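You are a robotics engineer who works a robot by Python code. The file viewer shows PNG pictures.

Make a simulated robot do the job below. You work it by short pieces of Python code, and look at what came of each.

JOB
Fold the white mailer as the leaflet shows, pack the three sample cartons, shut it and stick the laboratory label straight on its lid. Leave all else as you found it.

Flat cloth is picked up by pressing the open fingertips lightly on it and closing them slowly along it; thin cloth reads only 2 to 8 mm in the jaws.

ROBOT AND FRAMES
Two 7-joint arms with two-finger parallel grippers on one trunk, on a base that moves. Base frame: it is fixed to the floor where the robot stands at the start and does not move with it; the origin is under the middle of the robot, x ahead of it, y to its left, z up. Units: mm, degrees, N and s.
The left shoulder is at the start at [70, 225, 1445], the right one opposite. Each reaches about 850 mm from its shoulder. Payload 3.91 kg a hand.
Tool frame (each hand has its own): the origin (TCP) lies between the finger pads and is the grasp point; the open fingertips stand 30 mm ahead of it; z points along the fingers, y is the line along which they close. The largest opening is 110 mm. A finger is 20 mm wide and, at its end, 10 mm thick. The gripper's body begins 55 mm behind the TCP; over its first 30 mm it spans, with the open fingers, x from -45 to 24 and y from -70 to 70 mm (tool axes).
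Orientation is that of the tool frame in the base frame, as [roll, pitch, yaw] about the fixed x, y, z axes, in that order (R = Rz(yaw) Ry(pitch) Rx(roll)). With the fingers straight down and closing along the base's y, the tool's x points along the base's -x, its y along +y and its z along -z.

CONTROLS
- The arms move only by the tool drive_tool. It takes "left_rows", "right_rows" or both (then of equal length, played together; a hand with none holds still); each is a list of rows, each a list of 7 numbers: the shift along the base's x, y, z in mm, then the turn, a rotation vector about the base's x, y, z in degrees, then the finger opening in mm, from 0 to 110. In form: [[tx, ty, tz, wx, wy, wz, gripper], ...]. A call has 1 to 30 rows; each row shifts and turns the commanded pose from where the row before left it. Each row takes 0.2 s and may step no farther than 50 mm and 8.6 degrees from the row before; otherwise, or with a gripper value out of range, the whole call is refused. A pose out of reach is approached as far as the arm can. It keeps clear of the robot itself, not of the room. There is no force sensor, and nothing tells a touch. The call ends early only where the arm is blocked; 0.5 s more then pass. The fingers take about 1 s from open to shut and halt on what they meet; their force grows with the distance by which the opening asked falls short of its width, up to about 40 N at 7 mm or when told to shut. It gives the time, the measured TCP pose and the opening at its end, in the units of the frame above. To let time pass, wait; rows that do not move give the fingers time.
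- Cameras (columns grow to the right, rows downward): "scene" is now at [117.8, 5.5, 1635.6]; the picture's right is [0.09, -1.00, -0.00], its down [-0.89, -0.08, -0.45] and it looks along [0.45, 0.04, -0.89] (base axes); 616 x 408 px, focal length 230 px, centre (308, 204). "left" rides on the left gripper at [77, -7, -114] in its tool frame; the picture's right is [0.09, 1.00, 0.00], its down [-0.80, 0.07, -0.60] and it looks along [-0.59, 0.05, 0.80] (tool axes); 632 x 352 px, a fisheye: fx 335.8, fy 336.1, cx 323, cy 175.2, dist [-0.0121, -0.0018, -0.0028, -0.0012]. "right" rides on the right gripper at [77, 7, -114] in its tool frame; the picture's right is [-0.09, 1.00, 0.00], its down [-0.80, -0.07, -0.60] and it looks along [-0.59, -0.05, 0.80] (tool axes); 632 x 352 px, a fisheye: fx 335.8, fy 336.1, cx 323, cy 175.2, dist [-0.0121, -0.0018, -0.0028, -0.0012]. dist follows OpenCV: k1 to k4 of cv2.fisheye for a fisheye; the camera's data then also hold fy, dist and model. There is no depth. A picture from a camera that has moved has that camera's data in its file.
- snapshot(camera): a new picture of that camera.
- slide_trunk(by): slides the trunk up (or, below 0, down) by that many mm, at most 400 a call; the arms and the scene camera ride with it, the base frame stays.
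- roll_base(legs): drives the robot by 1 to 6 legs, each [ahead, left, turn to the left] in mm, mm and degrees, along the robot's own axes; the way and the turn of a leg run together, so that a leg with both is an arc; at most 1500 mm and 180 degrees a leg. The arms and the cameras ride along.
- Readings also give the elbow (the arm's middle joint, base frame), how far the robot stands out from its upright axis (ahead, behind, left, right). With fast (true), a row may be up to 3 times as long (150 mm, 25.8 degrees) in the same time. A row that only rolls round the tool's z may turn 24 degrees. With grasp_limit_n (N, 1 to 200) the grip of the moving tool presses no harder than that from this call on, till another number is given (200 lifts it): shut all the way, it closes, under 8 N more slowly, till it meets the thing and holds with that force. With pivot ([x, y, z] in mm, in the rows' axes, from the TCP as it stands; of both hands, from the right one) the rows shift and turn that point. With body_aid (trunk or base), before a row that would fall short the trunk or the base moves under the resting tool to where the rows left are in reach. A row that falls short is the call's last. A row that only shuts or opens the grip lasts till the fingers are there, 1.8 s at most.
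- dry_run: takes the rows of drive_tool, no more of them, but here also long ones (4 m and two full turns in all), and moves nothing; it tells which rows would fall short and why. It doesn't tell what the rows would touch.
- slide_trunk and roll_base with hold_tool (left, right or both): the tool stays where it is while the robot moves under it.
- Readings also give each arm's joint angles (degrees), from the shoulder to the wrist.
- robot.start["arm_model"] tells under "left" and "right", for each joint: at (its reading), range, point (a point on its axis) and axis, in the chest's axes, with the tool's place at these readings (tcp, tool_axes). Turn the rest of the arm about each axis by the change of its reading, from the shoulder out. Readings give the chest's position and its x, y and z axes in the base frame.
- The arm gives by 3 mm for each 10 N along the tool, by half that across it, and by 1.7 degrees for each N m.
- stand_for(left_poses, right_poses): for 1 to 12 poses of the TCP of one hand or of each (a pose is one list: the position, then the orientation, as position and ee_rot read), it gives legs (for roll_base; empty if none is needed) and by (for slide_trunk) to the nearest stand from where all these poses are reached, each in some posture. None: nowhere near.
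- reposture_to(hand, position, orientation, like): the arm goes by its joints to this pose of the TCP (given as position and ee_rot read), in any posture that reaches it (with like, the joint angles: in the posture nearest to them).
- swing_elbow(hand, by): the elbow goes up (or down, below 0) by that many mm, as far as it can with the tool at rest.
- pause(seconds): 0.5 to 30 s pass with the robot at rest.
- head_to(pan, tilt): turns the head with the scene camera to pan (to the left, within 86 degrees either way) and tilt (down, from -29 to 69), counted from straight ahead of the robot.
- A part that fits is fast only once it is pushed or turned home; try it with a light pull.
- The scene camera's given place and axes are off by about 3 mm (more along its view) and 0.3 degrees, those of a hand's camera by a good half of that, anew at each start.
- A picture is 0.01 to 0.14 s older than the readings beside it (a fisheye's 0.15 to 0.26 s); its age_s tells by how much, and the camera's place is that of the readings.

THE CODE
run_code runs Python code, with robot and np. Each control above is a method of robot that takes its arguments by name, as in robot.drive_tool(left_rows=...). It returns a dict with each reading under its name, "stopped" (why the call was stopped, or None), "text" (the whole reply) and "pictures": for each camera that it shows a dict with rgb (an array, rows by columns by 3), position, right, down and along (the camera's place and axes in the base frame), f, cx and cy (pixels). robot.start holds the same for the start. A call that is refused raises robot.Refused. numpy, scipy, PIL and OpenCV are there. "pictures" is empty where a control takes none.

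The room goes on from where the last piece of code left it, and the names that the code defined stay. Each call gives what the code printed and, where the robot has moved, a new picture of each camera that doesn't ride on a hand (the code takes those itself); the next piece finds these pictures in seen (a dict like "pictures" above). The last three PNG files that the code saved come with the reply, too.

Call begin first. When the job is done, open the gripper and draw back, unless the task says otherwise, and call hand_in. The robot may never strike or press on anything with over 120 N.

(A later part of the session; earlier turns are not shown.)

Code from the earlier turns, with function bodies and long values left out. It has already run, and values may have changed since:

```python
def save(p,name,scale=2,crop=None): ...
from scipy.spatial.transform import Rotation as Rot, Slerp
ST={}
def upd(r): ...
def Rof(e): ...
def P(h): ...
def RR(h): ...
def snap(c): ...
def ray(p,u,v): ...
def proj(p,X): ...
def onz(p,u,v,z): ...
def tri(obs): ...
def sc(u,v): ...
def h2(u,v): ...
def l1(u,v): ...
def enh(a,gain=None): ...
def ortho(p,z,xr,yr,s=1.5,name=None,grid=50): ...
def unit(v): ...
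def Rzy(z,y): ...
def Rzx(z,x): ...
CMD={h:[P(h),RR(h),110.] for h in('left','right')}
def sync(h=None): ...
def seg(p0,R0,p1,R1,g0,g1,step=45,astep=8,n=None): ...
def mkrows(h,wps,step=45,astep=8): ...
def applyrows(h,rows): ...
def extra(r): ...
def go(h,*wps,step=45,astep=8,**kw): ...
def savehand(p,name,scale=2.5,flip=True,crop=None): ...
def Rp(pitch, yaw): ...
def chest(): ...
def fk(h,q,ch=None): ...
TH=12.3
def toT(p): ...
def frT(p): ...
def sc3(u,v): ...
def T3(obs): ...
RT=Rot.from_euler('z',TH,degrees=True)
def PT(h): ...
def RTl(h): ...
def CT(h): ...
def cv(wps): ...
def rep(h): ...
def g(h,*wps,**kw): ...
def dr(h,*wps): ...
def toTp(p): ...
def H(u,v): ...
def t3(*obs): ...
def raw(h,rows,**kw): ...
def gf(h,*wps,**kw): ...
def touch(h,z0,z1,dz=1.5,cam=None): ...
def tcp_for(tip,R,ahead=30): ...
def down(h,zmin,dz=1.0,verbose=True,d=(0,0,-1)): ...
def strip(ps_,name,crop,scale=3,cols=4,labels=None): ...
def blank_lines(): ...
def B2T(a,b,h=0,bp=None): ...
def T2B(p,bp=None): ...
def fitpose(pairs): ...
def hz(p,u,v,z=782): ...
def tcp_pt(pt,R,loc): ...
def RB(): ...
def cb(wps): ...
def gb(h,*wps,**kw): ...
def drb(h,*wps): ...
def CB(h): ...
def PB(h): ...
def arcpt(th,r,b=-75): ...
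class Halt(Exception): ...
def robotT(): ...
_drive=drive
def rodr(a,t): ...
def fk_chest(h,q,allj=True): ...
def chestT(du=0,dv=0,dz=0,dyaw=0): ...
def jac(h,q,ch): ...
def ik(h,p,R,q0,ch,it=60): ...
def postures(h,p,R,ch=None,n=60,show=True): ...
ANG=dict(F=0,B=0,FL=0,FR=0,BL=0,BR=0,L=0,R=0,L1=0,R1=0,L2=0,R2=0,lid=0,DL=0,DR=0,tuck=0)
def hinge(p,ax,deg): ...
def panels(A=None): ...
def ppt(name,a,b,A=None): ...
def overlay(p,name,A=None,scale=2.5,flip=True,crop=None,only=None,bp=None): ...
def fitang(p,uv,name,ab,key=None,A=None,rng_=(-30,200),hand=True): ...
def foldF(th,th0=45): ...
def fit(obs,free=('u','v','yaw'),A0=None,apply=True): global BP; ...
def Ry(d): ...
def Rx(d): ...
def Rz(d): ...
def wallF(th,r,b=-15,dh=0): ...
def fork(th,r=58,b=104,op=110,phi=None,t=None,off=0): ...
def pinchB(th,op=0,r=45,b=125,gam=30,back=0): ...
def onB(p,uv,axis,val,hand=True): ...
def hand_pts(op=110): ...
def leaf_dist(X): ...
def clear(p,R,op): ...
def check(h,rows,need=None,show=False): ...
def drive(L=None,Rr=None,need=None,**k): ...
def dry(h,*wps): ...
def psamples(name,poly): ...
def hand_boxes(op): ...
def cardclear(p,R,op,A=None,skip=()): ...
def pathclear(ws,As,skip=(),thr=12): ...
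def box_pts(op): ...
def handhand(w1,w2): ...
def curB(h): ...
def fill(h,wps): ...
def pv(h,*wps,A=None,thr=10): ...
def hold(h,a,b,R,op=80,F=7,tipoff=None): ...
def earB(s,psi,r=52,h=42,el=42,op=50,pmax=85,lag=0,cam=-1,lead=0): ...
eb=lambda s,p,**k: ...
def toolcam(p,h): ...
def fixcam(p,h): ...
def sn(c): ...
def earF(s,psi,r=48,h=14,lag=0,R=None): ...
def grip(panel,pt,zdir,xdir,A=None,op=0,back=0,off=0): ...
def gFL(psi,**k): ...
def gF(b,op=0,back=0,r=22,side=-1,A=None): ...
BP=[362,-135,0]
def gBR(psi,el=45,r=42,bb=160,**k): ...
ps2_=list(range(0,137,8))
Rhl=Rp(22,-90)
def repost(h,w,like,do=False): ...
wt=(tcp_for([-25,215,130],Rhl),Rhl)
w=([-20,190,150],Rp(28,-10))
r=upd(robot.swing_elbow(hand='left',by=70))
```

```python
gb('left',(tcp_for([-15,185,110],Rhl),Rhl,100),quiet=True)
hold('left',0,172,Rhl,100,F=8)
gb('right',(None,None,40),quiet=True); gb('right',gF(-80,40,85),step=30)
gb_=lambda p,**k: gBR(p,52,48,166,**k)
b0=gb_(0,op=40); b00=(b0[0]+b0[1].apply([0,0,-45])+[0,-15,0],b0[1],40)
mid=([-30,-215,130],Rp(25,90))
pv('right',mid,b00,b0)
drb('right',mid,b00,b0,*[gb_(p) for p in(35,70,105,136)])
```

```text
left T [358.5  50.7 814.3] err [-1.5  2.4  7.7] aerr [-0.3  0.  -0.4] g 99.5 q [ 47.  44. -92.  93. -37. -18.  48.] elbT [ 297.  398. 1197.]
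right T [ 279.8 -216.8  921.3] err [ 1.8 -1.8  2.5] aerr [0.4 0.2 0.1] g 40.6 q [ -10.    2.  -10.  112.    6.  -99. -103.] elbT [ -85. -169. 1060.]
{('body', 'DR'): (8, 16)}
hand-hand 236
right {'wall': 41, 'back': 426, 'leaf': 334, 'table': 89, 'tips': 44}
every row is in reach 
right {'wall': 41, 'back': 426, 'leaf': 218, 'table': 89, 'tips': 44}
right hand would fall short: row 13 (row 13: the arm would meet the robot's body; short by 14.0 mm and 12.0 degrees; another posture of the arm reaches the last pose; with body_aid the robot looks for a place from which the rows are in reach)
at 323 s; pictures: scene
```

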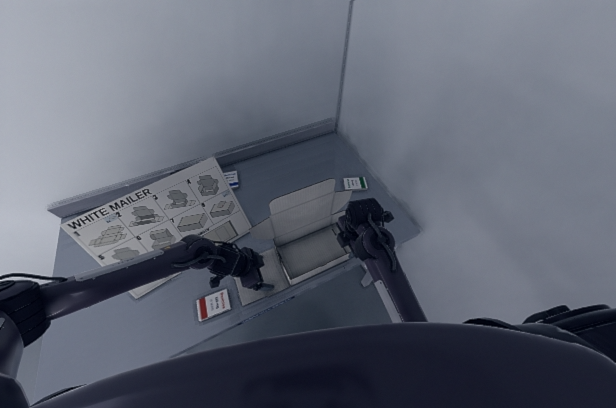

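```python
for w in (b00,gb_(0),gb_(45),gb_(90),gb_(136)):
    print('--',cb([w])[0][0]); postures('right',*cb([w])[0][:2],n=30)
```

```text
-- [ 436.7 -362.2  889.1]
[  64.   15. -141.    7.  -10.   82.   40.] elb [ 177. -307. 1215.]
[  57.   12.   39.    7.   -9.  -89. -123.] elb [ 169. -314. 1209.]
[  64.   15. -141.    7.   -9.   82.   40.] elb [ 176. -307. 1214.]
[  56.   12.   39.    7.   -9.  -89. -123.] elb [ 169. -313. 1209.]
[  57.   10.   39.    9.    9.  -90. -139.] elb [ 175. -303. 1209.]
[  64.   17. -143.    9.    9.   81.   57.] elb [ 169. -317. 1213.]
[  58.   10.   39.    8.    9.  -89. -139.] elb [ 176. -306. 1213.]
-- [ 436.1 -319.5  853.6]
[  61.   11. -139.    7.  -14.   77.   37.] elb [ 178. -286. 1200.]
[  53.    9.   39.    7.  -14.  -84. -118.] elb [ 167. -296. 1192.]
[  63.   14. -140.   14.   -9.   74.   42.] elb [ 178. -302. 1212.]
[  52.    5.   40.   14.    8.  -87. -137.] elb [ 173. -275. 1184.]
[  57.   12. -143.    2.   11.   80.   59.] elb [ 166. -285. 1182.]
[  55.    7.   41.    7.   13.  -84. -143.] elb [ 178. -287. 1200.]
-- [ 385.4 -298.7  854.5]
[ 18.   0.  34.  63. -74. -61. -23.] elb [  50. -213. 1076.]
[ 15.  19.   5.  64. -71. -34.  -3.] elb [  12. -290. 1088.]
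[ 21. -10.  49.  65. -67. -75. -40.] elb [  75. -170. 1083.]
[ 18.  32. -18.  67. -63. -16.  11.] elb [   1. -346. 1118.]
[ 22.  38. -31.  69. -57.  -8.  18.] elb [   1. -371. 1139.]
[ 23. -16.  55.  69. -55. -81. -55.] elb [  88. -143. 1091.]
[ 25.  42. -40.  70. -53.  -4.  23.] elb [   4. -386. 1154.]
[ 24. -20.  57.  73. -42. -84. -69.] elb [  95. -124. 1097.]
[ 51.  52. -87.  75. -30.  12.  46.] elb [  37. -428. 1230.]
[  77.   46. -133.   77.   -3.   17.   70.] elb [  94. -426. 1294.]
[ 81.  -4. 142.  67.  64. -18. 135.] elb [ 234. -244. 1292.]
[ 51. -22.  79.  63.  73. -66. 172.] elb [ 191. -143. 1178.]
-- [ 364.3 -248.3  854.9]
[ -8.  22. -15.  97. -18. -43.  26.] elb [-100. -265. 1076.]
[-12.   6.  -3.  97. -18. -47.   6.] elb [ -99. -189. 1060.]
[ -4.  31. -24.  97. -17. -41.  37.] elb [ -92. -309. 1093.]
[  4.  40. -38.  97. -16. -39.  50.] elb [ -72. -355. 1121.]
[-12.  -7.   6.  97. -16. -49. -11.] elb [ -82. -125. 1061.]
[  9.  44. -45.  97. -15. -38.  56.] elb [ -60. -373. 1135.]
[-12. -11.   9.  97. -15. -50. -17.] elb [ -74. -106. 1063.]
[ 15.  47. -54.  97. -14. -37.  62.] elb [ -46. -390. 1152.]
[-10. -20.  16.  97. -12. -52. -30.] elb [ -53.  -67. 1074.]
[ 26.  51. -69.  97. -11. -35.  71.] elb [ -22. -410. 1178.]
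[-10. -23.  18.  97. -11. -52. -34.] elb [ -44.  -55. 1078.]
[ 32.  52. -76.  97. -10. -35.  76.] elb [  -9. -417. 1190.]
[  51.   52. -100.   97.   -7.  -34.   88.] elb [  31. -429. 1228.]
[  84.   36. -147.   97.    3.  -33.  118.] elb [ 139. -400. 1314.]
-- [ 385.9 -196.8  854.5]
[  69.   16. -118.   81.  -60.  -52. -172.] elb [ 192. -308. 1244.]
[ 54.  24. -95.  82. -53. -66. 164.] elb [ 137. -336. 1190.]
[ 36.  29. -77.  87. -20. -76. 119.] elb [  67. -341. 1139.]
[ 30.  29. -73.  88.  -0. -76.  99.] elb [  47. -333. 1124.]
[ 27.  28. -72.  88.  13. -76.  85.] elb [  38. -324. 1114.]
[ 18.  21. -65.  85.  41. -72.  52.] elb [  18. -284. 1087.]
[ 13.  15. -58.  83.  52. -67.  37.] elb [   8. -252. 1073.]
[ -4. -23. -13.  82.  54. -31. -16.] elb [ -14.  -54. 1081.]
[ 12.  13. -55.  82.  54. -65.  31.] elb [   4. -239. 1069.]
[ -4. -21. -15.  82.  55. -33. -14.] elb [ -16.  -62. 1077.]
[ 10.  11. -52.  82.  56. -63.  28.] elb [   1. -229. 1066.]
[ -1. -11. -25.  81.  58. -41.  -4.] elb [ -19. -110. 1063.]
at 323 s; pictures: none, as the robot has not moved
```

```python
def basemove(du,dv,dyaw=0,hold_='both'):
    hd_=np.radians(ST['robot x, y, heading'][2]-TH)
    leg=[float(du*np.cos(hd_)+dv*np.sin(hd_)),float(-du*np.sin(hd_)+dv*np.cos(hd_)),0]
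    legs=([leg] if (du or dv) else [])+([[0,0,float(dyaw)]] if dyaw else [])
    kw=dict(hold_tool=hold_) if hold_ else {}
    r=upd(robot.roll_base(legs=legs,**kw)); print(extra(r),robotT(),round(ST['robot x, y, heading'][2]-TH,1))
    if not hold_: sync()
    rep('left'); rep('right')
gb('left',(CB('left')+[0,0,25],),quiet=True)
gb('right',([-25,-170,150],Rp(30,25)))
r=upd(robot.swing_elbow(hand='right',by=70)); print(extra(r)); rep('right')
basemove(60,0)
pv('right',mid,b00,b0)
drb('right',mid,b00,b0,*[gb_(p) for p in(35,70,105,136)])
```

```text
!! ["right hand out of reach, approached as far as the arm can: row 7 (row 7: the arm would meet the robot's body; short by 6.0 mm and 4.0 degrees)"]
right cmd [ 335. -305.  933.] meas [ 320.1 -278.9  930.3]
right T [ 320.1 -278.9  930.3] err [0. 0. 0.] aerr [0. 0. 0.] g 40.6 q [   5.  -10.    5.  100.   81.  -99. -146.] elbT [   8. -139. 1065.]
Traceback (most recent call last):
  File "code16", line 14, in g
    def g(h,*wps,**kw): return go(h,*cv(wps),**kw)
                               ~~^^^^^^^^^^^^^^^^^
  File "code7", line 58, in go
    return drive(L=rows,**kw) if h=='left' else drive(Rr=rows,**kw)
                                                ~~~~~^^^^^^^^^^^^^^
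  File "code62", line 38, in drive
    try: return _drive(L=L,Rr=Rr,**k)
                ~~~~~~^^^^^^^^^^^^^^^
  File "code39", line 33, in drive
    raise Halt('stopped')
Halt: stopped
at 327 s; pictures: scene
```

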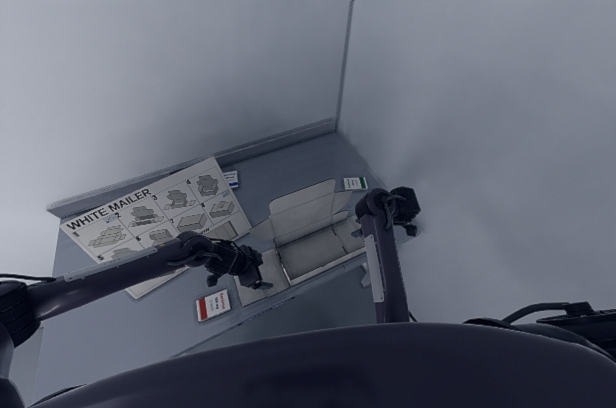

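```python
postures('right',PT('right'),RTl('right'),n=40)
r=upd(robot.swing_elbow(hand='right',by=80)); print(extra(r)); rep('right')
```

```text
[  6.  28.  -2.  99. -84. -46.  32.] elb [ -44. -318. 1094.]
[ 12.  46. -22. 102. -70. -31.  42.] elb [ -49. -391. 1151.]
[ 19.  54. -36. 103. -63. -25.  47.] elb [ -42. -419. 1186.]
[ 31.  60. -52. 104. -56. -20.  52.] elb [ -30. -440. 1222.]
[ 42.  63. -66. 105. -51. -17.  55.] elb [ -19. -450. 1247.]
[ 54.  64. -82. 105. -46. -14.  59.] elb [  -6. -457. 1272.]
[  87.   60. -124.  107.  -32.   -8.   69.] elb [  35. -460. 1337.]
[ 103.   51. -146.  107.  -20.   -5.   78.] elb [  73. -445. 1383.]
[  -0.  -22.   19.  107.   21.  -93. -103.] elb [  -0.  -76. 1076.]
[   2.  -18.   13.  105.   47.  -94. -121.] elb [   3.  -95. 1070.]
[   3.  -16.   10.  103.   59.  -95. -131.] elb [   8. -108. 1068.]
[   6.  -11.    6.  100.   79.  -98. -145.] elb [  14. -135. 1065.]
['right hand out of reach, approached as far as the arm can: row 1']
right T [ 320.4 -278.8  930.2] err [ 0.2  0.1 -0.1] aerr [-0.1  0.1  0.1] g 40.6 q [   5.  -10.    5.  100.   81.  -99. -146.] elbT [   8. -139. 1065.]
at 328 s; pictures: scene
```

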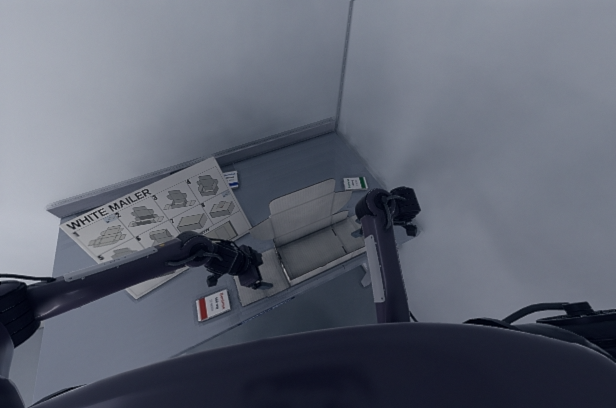

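```python
def drive(L=None,Rr=None,need=None,**k):
    if L: check('left',L,need)
    if Rr: check('right',Rr,need)
    try: return _drive(L=L,Rr=Rr,**k)
    except Halt as e:
        if ST.get('stopped'): sync()
        raise
w=([-25,-170,150],Rp(33,-28))
pv('right',w)
gb('right',w)
r=upd(robot.swing_elbow(hand='right',by=70)); print(extra(r)); rep('right')
```

```text
{}
hand-hand 254
right {'wall': 209, 'back': 560, 'leaf': 368, 'table': 184, 'tips': 118}
right hand would fall short: row 1, 2, 3, 4 (row 1: the arm would meet the robot's body; short by 8.0 mm and 18.0 degrees; another posture of the arm reaches the last pose; with body_aid the robot looks for a place from which the rows are in reach) 
!! ["right hand out of reach, approached as far as the arm can: row 1 (row 1: the arm would meet the robot's body; short by 3.0 mm and 8.0 degrees)"]
right cmd [ 335. -305.  933.] meas [ 320.2 -278.9  930.3]
right T [ 320.2 -278.9  930.3] err [0. 0. 0.] aerr [0. 0. 0.] g 40.6 q [   5.  -10.    5.  100.   81.  -99. -146.] elbT [   8. -139. 1065.]
Traceback (most recent call last):
  File "code16", line 14, in g
    def g(h,*wps,**kw): return go(h,*cv(wps),**kw)
                               ~~^^^^^^^^^^^^^^^^^
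  File "code7", line 58, in go
    return drive(L=rows,**kw) if h=='left' else drive(Rr=rows,**kw)
                                                ~~~~~^^^^^^^^^^^^^^
  File "code93", line 5, in drive
    try: return _drive(L=L,Rr=Rr,**k)
                ~~~~~~^^^^^^^^^^^^^^^
  File "code39", line 33, in drive
    raise Halt('stopped')
Halt: stopped
at 328 s; pictures: scene
```

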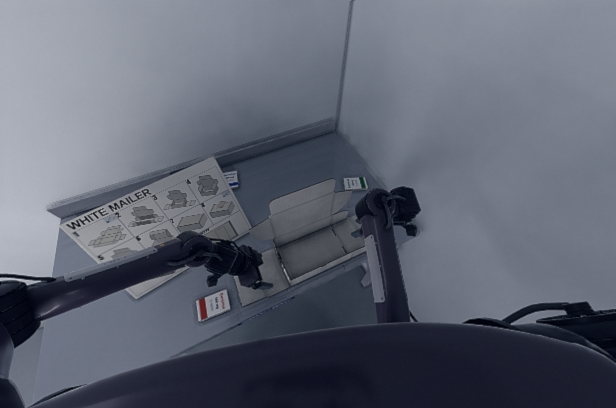

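```python
print(RTl('right').as_matrix().round(2))
Rc=RTl('right')
for nm,w in dict(vert=[(None,Rp(0,45))],out=[(None,Rp(0,45)),(None,Rx(-20)*Rp(0,45))],rx=[(None,Rx(-25)*Rc)],rx2=[(None,Rx(-25)*Rc),([335,-305,933],Rp(33,-28))]).items():
    print(nm); dr('right',*w)
```

```text
[[-0.7 -0.7  0.3]
 [-0.7  0.7  0.2]
 [-0.4 -0.1 -0.9]]
vert
right {'wall': 206, 'back': 533, 'leaf': 374, 'table': 196, 'tips': 118}
every row is in reach 
out
right {'wall': 206, 'back': 533, 'leaf': 353, 'table': 175, 'tips': 113}
every row is in reach 
rx
right {'wall': 210, 'back': 555, 'leaf': 372, 'table': 176, 'tips': 112}
right hand would fall short: row 1, 2 (row 1: the arm would meet the robot's body; short by 0.0 mm and 12.0 degrees; another posture of the arm reaches the last pose; with body_aid the robot looks for a place from which the rows are in reach) 
rx2
right {'wall': 210, 'back': 555, 'leaf': 361, 'table': 172, 'tips': 111}
right hand would fall short: row 1, 2, 3, 4, 5, 6 (row 1: the arm would meet the robot's body; short by 0.0 mm and 12.0 degrees; another posture of the arm reaches the last pose; with body_aid the robot looks for a place from which the rows are in reach)
at 328 s; pictures: scene
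```

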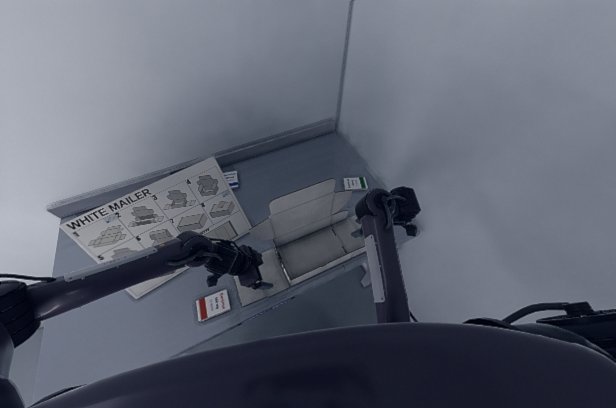

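```python
g('right',(None,Rp(0,45)),(None,Rx(-20)*Rp(0,45)))
g('right',([335,-305,933],Rp(35,-28)))
r=upd(robot.swing_elbow(hand='right',by=70)); print(extra(r)); rep('right')
```

```text
right T [ 318.1 -280.1  929.3] err [-2.1 -1.2 -1. ] aerr [-0.1 -0.1  0. ] g 40.6 q [  19.   29.  -52.   98.   62. -107.  -77.] elbT [   6. -326. 1105.]
right T [ 332.2 -305.8  932.8] err [-2.8 -0.8 -0.2] aerr [-0.1 -0.  -0.2] g 40.6 q [-15.  -5.  -3. 113.  26. -60. -16.] elbT [ -95. -124. 1063.]
[]
right T [ 334.6 -306.6  933.3] err [-0.4 -1.6  0.3] aerr [-0.2 -0.1 -0. ] g 40.6 q [ -4.  43. -25. 113. -18. -63.  72.] elbT [-102. -362. 1129.]
at 336 s; pictures: scene
```

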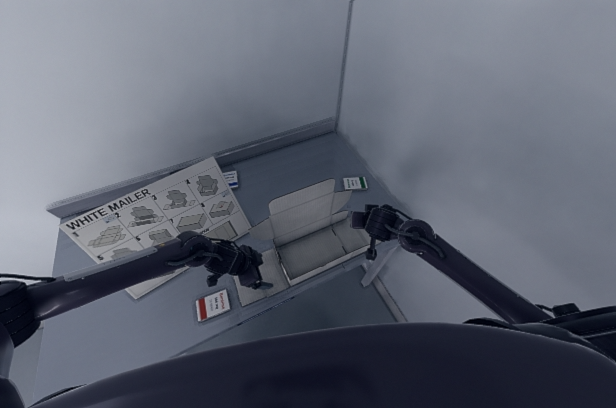

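```python
basemove(60,0)
mid=([-10,-215,130],Rp(35,50))
pv('right',mid,b00,b0)
drb('right',mid,b00,b0,*[gb_(p) for p in(35,70,105,136)])
```

```text
[] [ 9.4 64.7  0. ] -16.6
left T [360.4  50.6 832.1] err [ 2.2  0.4 -1.3] aerr [-0.  -0.   0.1] g 99.6 q [ 43.  48. -93. 105. -35. -26.  50.] elbT [ 343.  416. 1197.]
right T [ 334.1 -305.6  933.2] err [-0.9 -0.6  0.2] aerr [-0.2 -0.1 -0. ] g 40.6 q [-16.  53. -24. 122. -11. -60.  75.] elbT [ -86. -387. 1173.]
{('body', 'DR'): (8, 17)}
hand-hand 260
right {'wall': 41, 'back': 426, 'leaf': 334, 'table': 89, 'tips': 44}
every row is in reach 
right {'wall': 41, 'back': 426, 'leaf': 218, 'table': 89, 'tips': 44}
every row is in reach
at 337 s; pictures: scene
```

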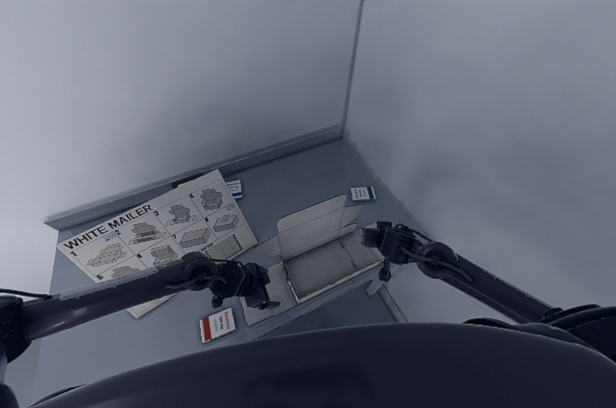

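```python
hold('left',0,172,Rhl,100,F=8)
gb('right',mid); gb('right',b00,step=25)
a14=sn('right'); overlay(a14,'r.png')
```

```text
left T [362.3  48.7 813.6] err [2.3 0.5 7. ] aerr [-0.6  0.1  0.2] g 99.5 q [ 42.  46. -93. 100. -33. -24.  48.] elbT [ 342.  412. 1192.]
right T [ 349.4 -351.1  913.5] err [-0.6 -1.1  0.5] aerr [ 0.  -0.3 -0.2] g 40.6 q [ 10.  63. -28.  92. -56.   4.  26.] elbT [ -24. -432. 1218.]
right T [ 435.8 -363.4  889.8] err [-0.9 -1.2  0.7] aerr [ 0.1 -0.3  0.2] g 40.6 q [  69.   26. -113.   24.  -68.   57.  -15.] elbT [ 224. -352. 1247.]
at 345 s; pictures: scene, r.png
```

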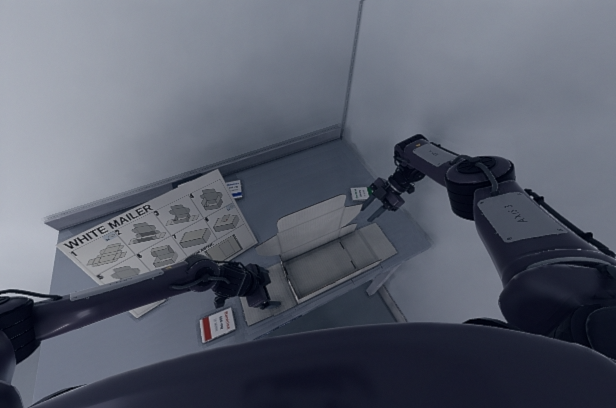

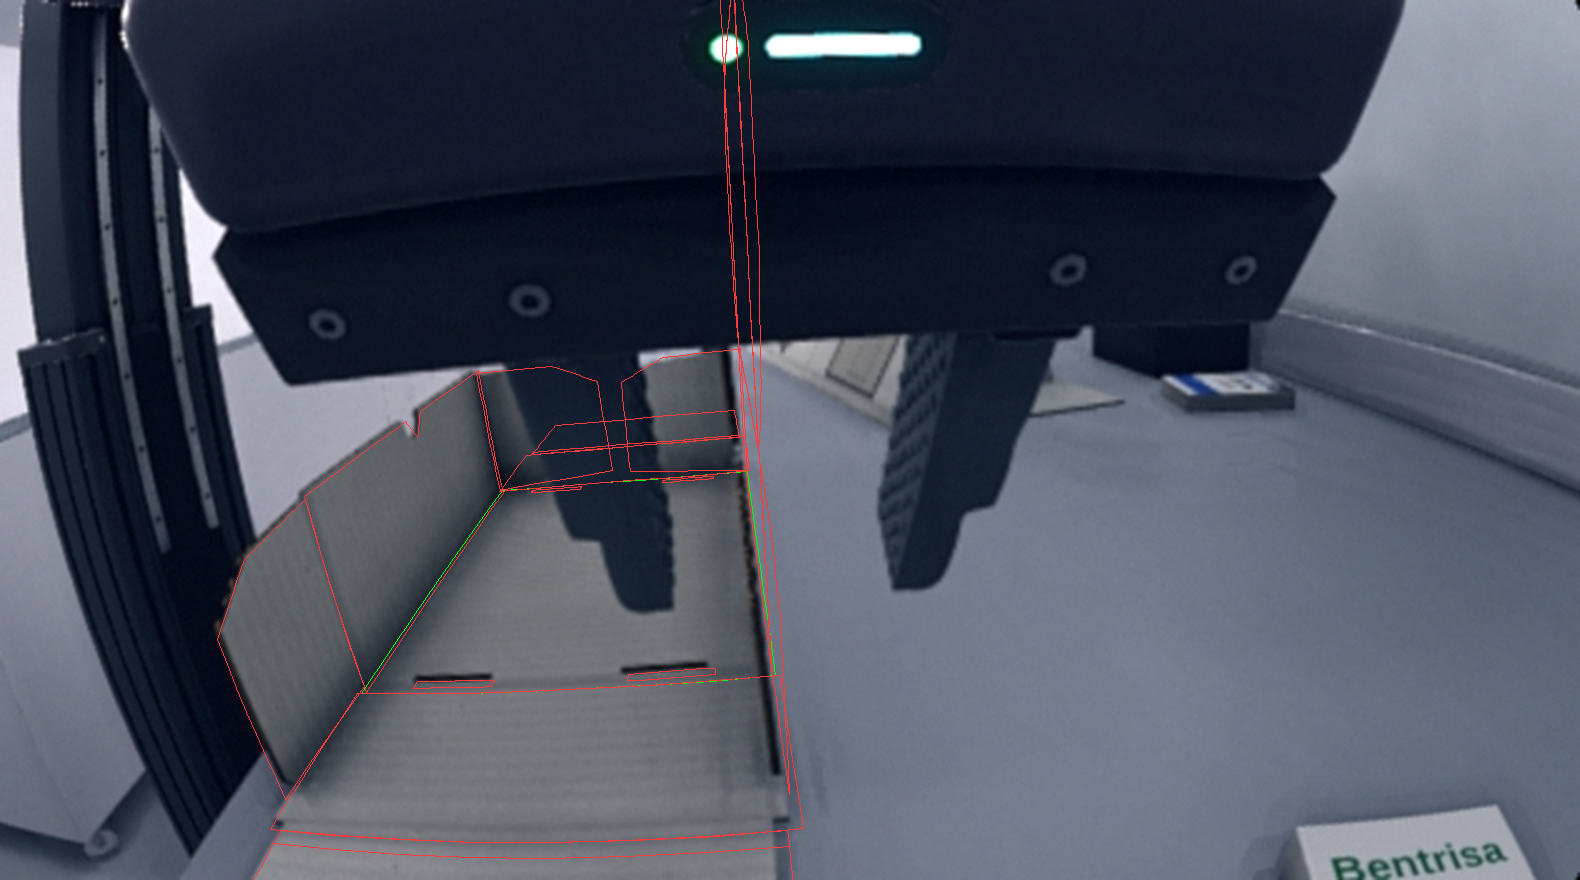

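```python
import inspect
print(BP, ANG)
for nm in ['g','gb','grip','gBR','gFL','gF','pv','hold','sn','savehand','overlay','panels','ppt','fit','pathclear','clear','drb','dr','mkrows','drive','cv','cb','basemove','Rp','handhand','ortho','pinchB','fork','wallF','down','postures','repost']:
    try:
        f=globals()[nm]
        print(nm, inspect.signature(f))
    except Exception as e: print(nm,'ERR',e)
```

```text
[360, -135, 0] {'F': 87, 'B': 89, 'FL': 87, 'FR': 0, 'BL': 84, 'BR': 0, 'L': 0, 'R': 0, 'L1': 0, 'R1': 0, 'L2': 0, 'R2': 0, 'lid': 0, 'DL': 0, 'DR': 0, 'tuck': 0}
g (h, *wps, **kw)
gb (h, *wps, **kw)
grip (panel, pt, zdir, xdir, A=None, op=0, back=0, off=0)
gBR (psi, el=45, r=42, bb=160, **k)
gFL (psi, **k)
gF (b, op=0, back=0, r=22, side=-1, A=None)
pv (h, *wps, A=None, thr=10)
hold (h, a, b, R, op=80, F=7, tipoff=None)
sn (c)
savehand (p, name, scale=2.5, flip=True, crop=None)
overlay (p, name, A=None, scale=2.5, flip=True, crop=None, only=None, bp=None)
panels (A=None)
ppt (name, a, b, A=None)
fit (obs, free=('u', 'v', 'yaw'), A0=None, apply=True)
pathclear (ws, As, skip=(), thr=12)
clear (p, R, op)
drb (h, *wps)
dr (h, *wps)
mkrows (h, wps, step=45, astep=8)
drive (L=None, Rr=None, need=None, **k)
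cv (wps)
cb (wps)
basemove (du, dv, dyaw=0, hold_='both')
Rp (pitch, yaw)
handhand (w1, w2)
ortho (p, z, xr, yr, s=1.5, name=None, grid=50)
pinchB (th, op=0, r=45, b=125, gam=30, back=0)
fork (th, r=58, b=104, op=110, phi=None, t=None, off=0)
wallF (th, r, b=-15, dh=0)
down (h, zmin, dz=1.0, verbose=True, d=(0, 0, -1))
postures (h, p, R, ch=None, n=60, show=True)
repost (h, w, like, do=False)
at 345 s; pictures: none, as the robot has not moved
```

```python
ps=sn('scene'); pr=sn('right'); pl=sn('left')
from PIL import Image
Image.fromarray(ps['rgb']).resize((1232,816),Image.LANCZOS).save('s.png')
overlay(pr,'r.png'); overlay(pl,'l.png')
rep()
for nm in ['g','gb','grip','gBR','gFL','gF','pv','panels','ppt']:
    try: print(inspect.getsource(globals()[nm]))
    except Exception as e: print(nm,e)
```

```text
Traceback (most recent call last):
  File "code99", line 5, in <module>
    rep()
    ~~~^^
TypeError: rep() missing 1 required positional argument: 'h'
at 345 s; pictures: s.png, r.png, l.png
```

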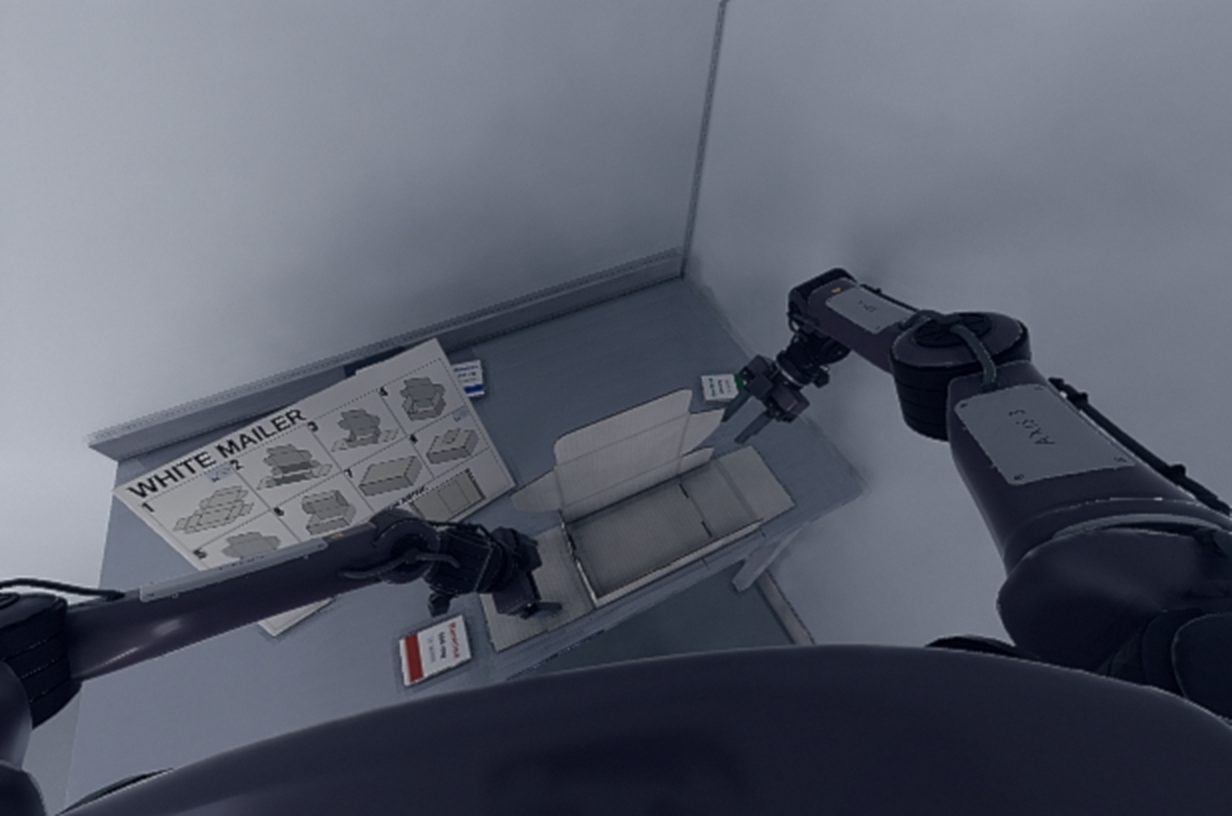

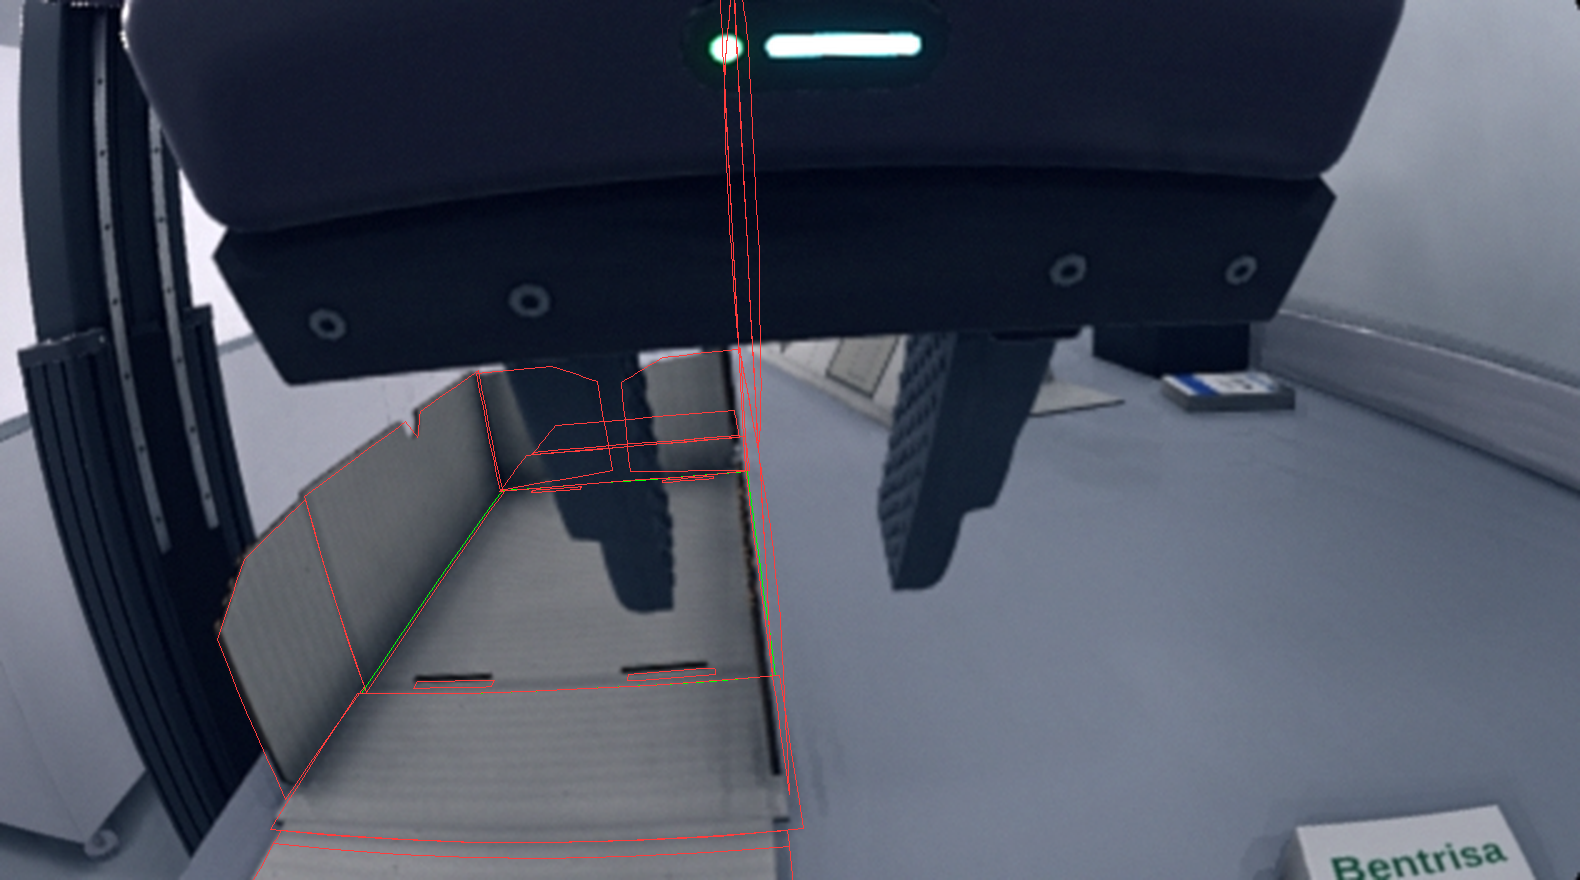

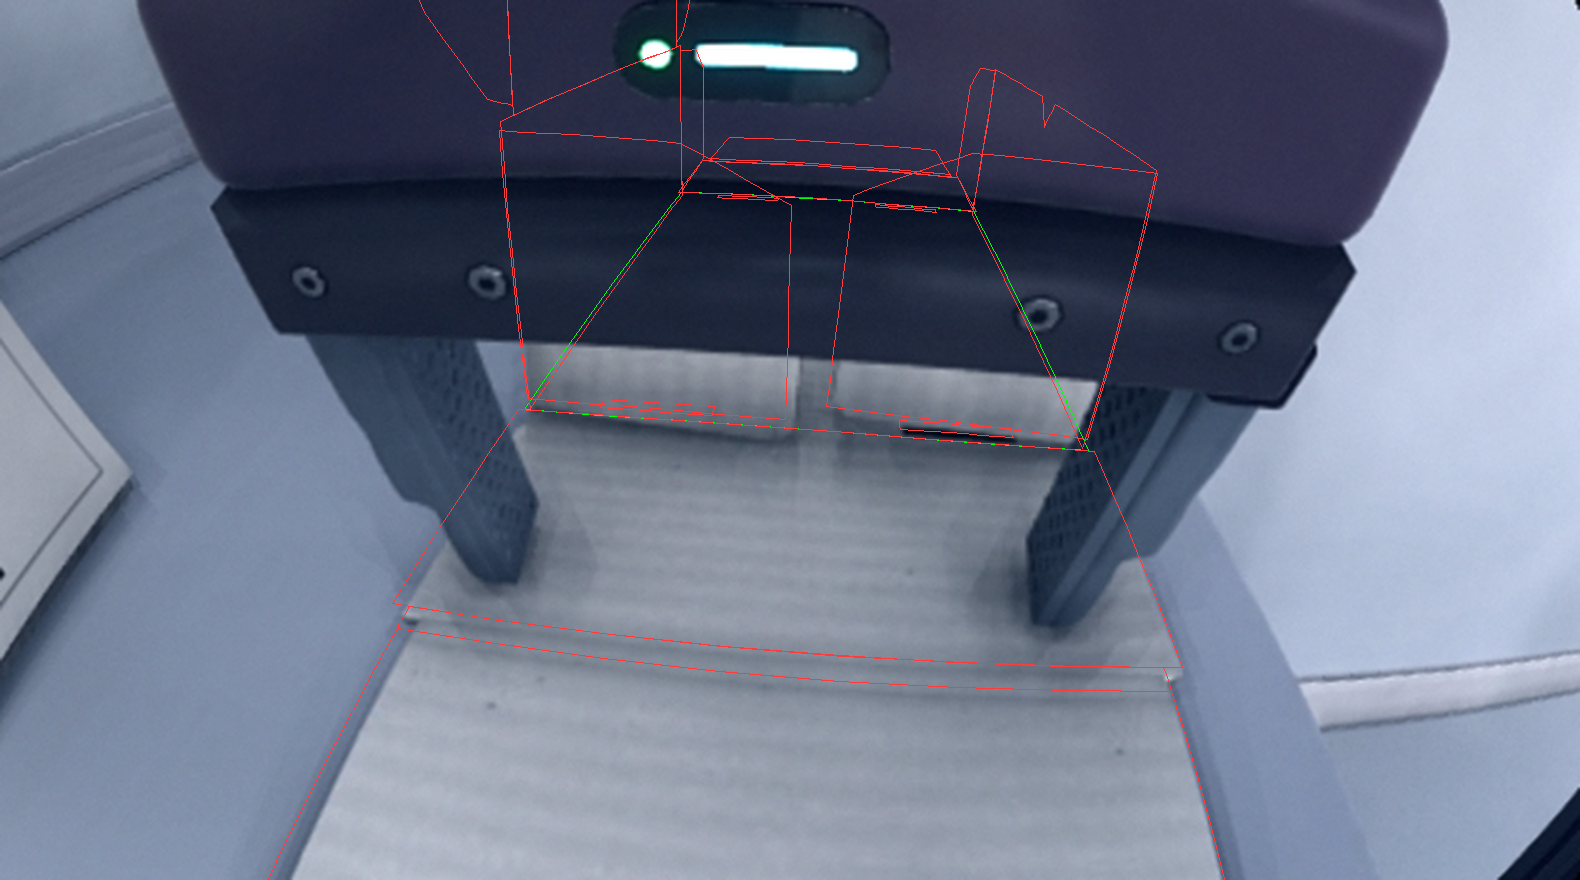

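```python
rep('left'); rep('right')
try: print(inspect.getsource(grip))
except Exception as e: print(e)
def show(w):
    p,R,op=w; print(np.round(p,1), 'x',np.round(R[:,0],2),'y',np.round(R[:,1],2),'z',np.round(R[:,2],2),op)
show(b00); show(b0)
for p in (0,45,90,136): show(gb_(p))
print(curB('right'))
drb('right',b0,*[gb_(p) for p in range(0,137,17)])
print({k:np.round(v,1).tolist() if not isinstance(v,(tuple,list)) else v for k,v in list(panels().items())[:3]})
```

```text
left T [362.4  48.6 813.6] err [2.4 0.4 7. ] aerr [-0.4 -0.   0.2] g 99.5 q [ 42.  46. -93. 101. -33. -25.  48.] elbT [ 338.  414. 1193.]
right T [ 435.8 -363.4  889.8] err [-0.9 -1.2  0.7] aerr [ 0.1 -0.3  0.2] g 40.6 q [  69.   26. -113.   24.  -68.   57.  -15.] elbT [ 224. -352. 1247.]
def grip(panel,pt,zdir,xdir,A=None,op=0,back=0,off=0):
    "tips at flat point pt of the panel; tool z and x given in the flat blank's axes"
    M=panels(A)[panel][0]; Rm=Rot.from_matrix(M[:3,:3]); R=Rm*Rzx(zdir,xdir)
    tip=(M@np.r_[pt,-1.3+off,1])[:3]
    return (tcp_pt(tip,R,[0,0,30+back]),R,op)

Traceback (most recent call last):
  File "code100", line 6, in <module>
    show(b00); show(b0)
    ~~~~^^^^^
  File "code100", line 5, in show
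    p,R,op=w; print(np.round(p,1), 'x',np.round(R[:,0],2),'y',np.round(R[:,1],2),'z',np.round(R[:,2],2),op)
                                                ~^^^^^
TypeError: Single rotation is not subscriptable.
at 345 s; pictures: none, as the robot has not moved
```

```python
BP=[358.5,-132.5,0]
def show(w):
    p,R,op=w; M=R.as_matrix(); print(np.round(p,1), 'x',np.round(M[:,0],2),'y',np.round(M[:,1],2),'z',np.round(M[:,2],2),op)
b0=gb_(0,op=40); show(b0); show(curB('right'))
drb('right',b0,*[gb_(p) for p in range(0,137,17)])
gb('right',b0,step=20)
pr=sn('right'); overlay(pr,'r.png')
```

```text
[  76.1 -184.5   70.6] x [-0.  -0.8 -0.6] y [-1.  0.  0.] z [-0.   0.6 -0.8] 40
[  78.2 -229.7  106.1] x [-0.  -0.8 -0.6] y [-1. -0.  0.] z [-0.   0.6 -0.8] 40.0
right {'wall': 64, 'back': 427, 'leaf': 218, 'table': 89, 'tips': 44}
every row is in reach 
right T [ 431.6 -316.3  852.5] err [-2.9  0.7 -1.1] aerr [ 0.2 -0.1  0.2] g 40.6 q [  63.   26. -100.   29.  -67.   43.  -14.] elbT [ 215. -351. 1223.]
at 346 s; pictures: scene, r.png
```

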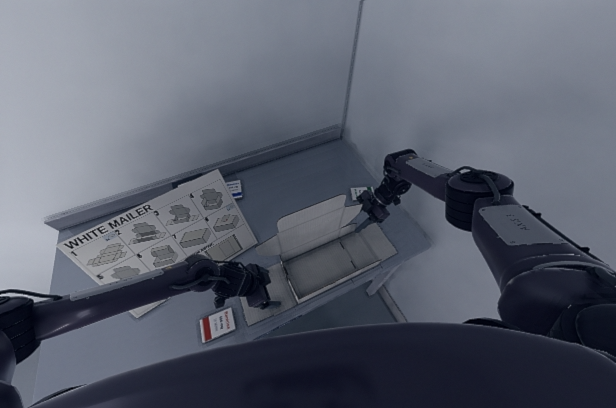

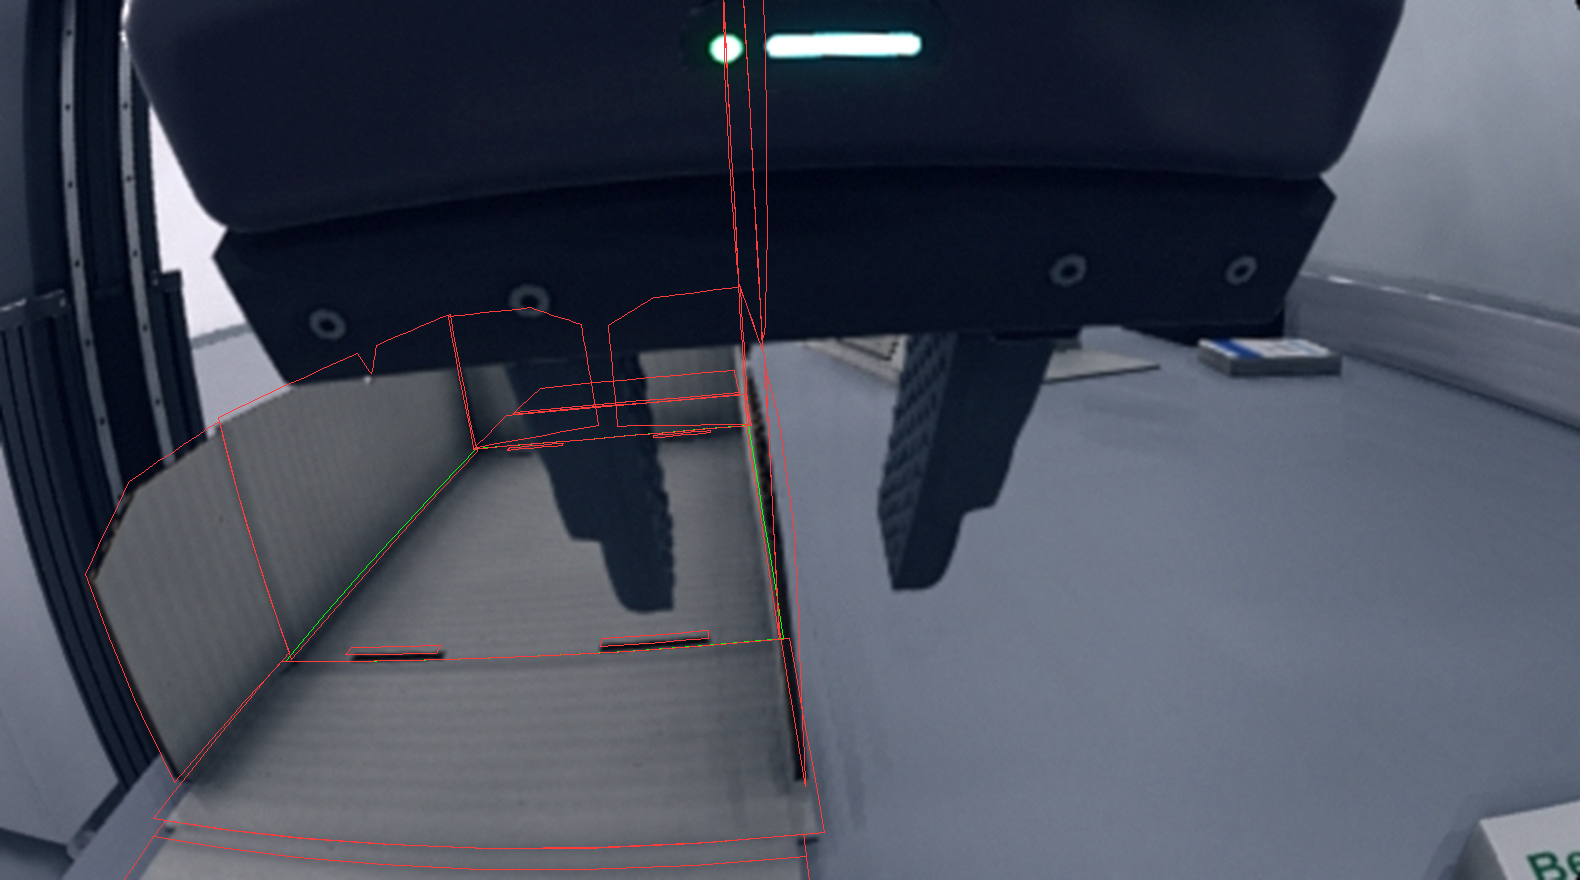

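```python
BP=[359,-134,0]
gb('right',gb_(0,op=40),gb_(0,op=0),step=20)
gb('right',*[gb_(p) for p in range(7,71,7)],step=20)
pr=sn('right'); overlay(pr,'r.png',dict(BR=70))
```

```text
right T [ 433.6 -318.9  852.3] err [-1.4 -0.4 -1.3] aerr [ 0.1 -0.2  0. ] g 1.7 q [  63.   26. -101.   28.  -67.   44.  -14.] elbT [ 216. -349. 1228.]
right T [ 367.2 -271.9  855.3] err [-0.5 -0.1  0.5] aerr [-0.1 -0.2  0.1] g 1.7 q [ 16.  62. -59. 102. -17. -17.  55.] elbT [ -13. -431. 1207.]
at 350 s; pictures: scene, r.png
```

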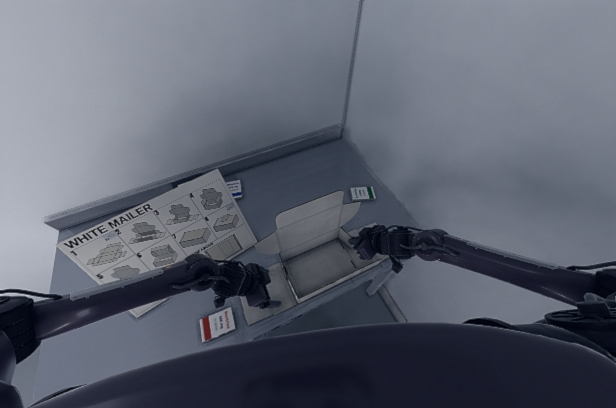

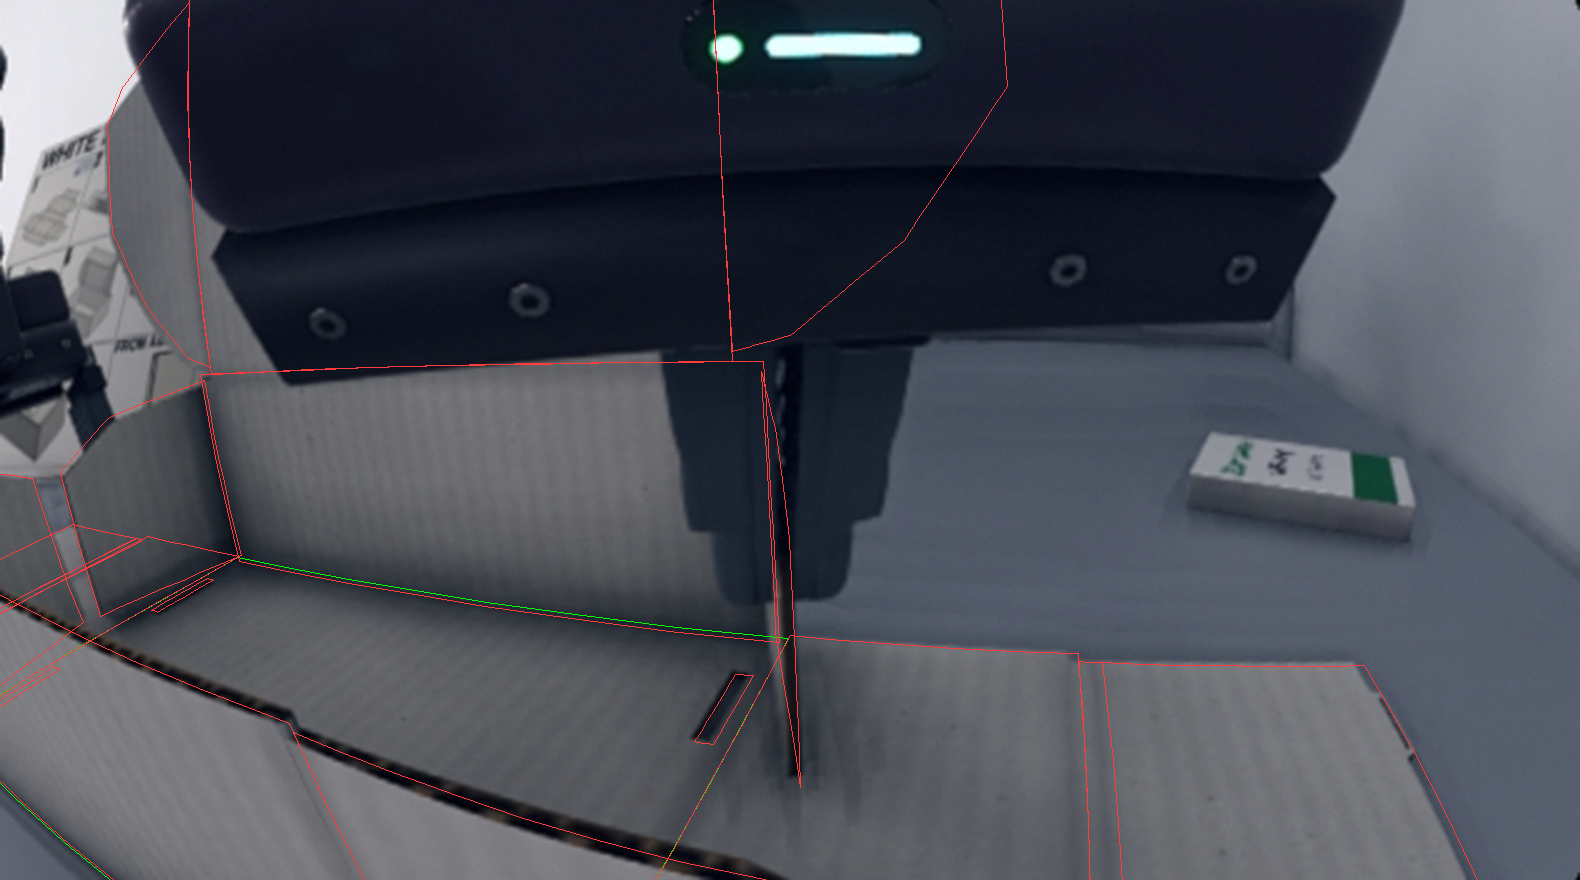

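```python
ws=[gb_(p) for p in range(77,139,6)]+[gb_(139)]
print([round(handhand(w,curB('left'))) for w in ws]); pathclear(ws,[dict(BR=p) for p in list(range(77,139,6))+[139]],skip=('BR',))
drb('right',*ws)
```

```text
[227, 217, 206, 193, 180, 167, 154, 143, 132, 115, 96, 89]
{('f+', 'BR'): (-1, 11), ('f-', 'BR'): (-1, 11), ('body', 'lid'): (2, 11)}
right {'wall': 239, 'back': 492, 'leaf': 213, 'table': 92, 'tips': 45}
every row is in reach
at 350 s; pictures: scene
```

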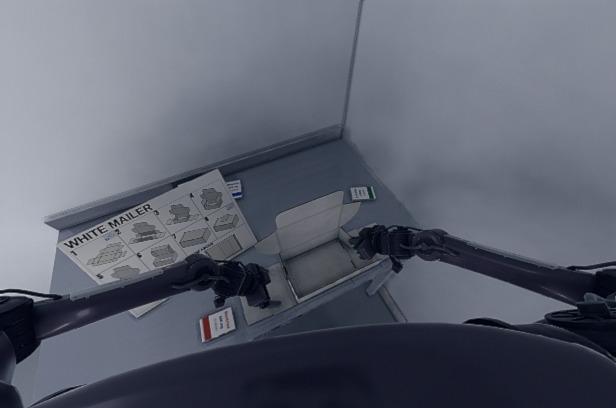

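```python
gb('right',*[gb_(p) for p in list(range(77,137,6))+[137]],step=20)
pr=sn('right'); overlay(pr,'r.png',dict(BR=137))
gb('right',*[gb_(p) for p in (130,122,114,106,98,90)],gb_(88),gb_(88,op=30),step=20)
pr=sn('right'); overlay(pr,'r2.png',dict(BR=88))
```

```text
right T [ 384.6 -193.8  854.5] err [-1.1  1.1  0. ] aerr [-0.1 -0.1 -0. ] g 1.7 q [ 21.  31. -80.  96.  48. -78.  61.] elbT [  67. -330. 1107.]
right T [ 362.7 -250.1  855.2] err [-0.6 -0.3  0.3] aerr [ 0.2 -0.1  0.1] g 29.8 q [  7.  56. -55. 107.  -6. -35.  60.] elbT [ -25. -413. 1178.]
at 356 s; pictures: scene, r.png, r2.png
```

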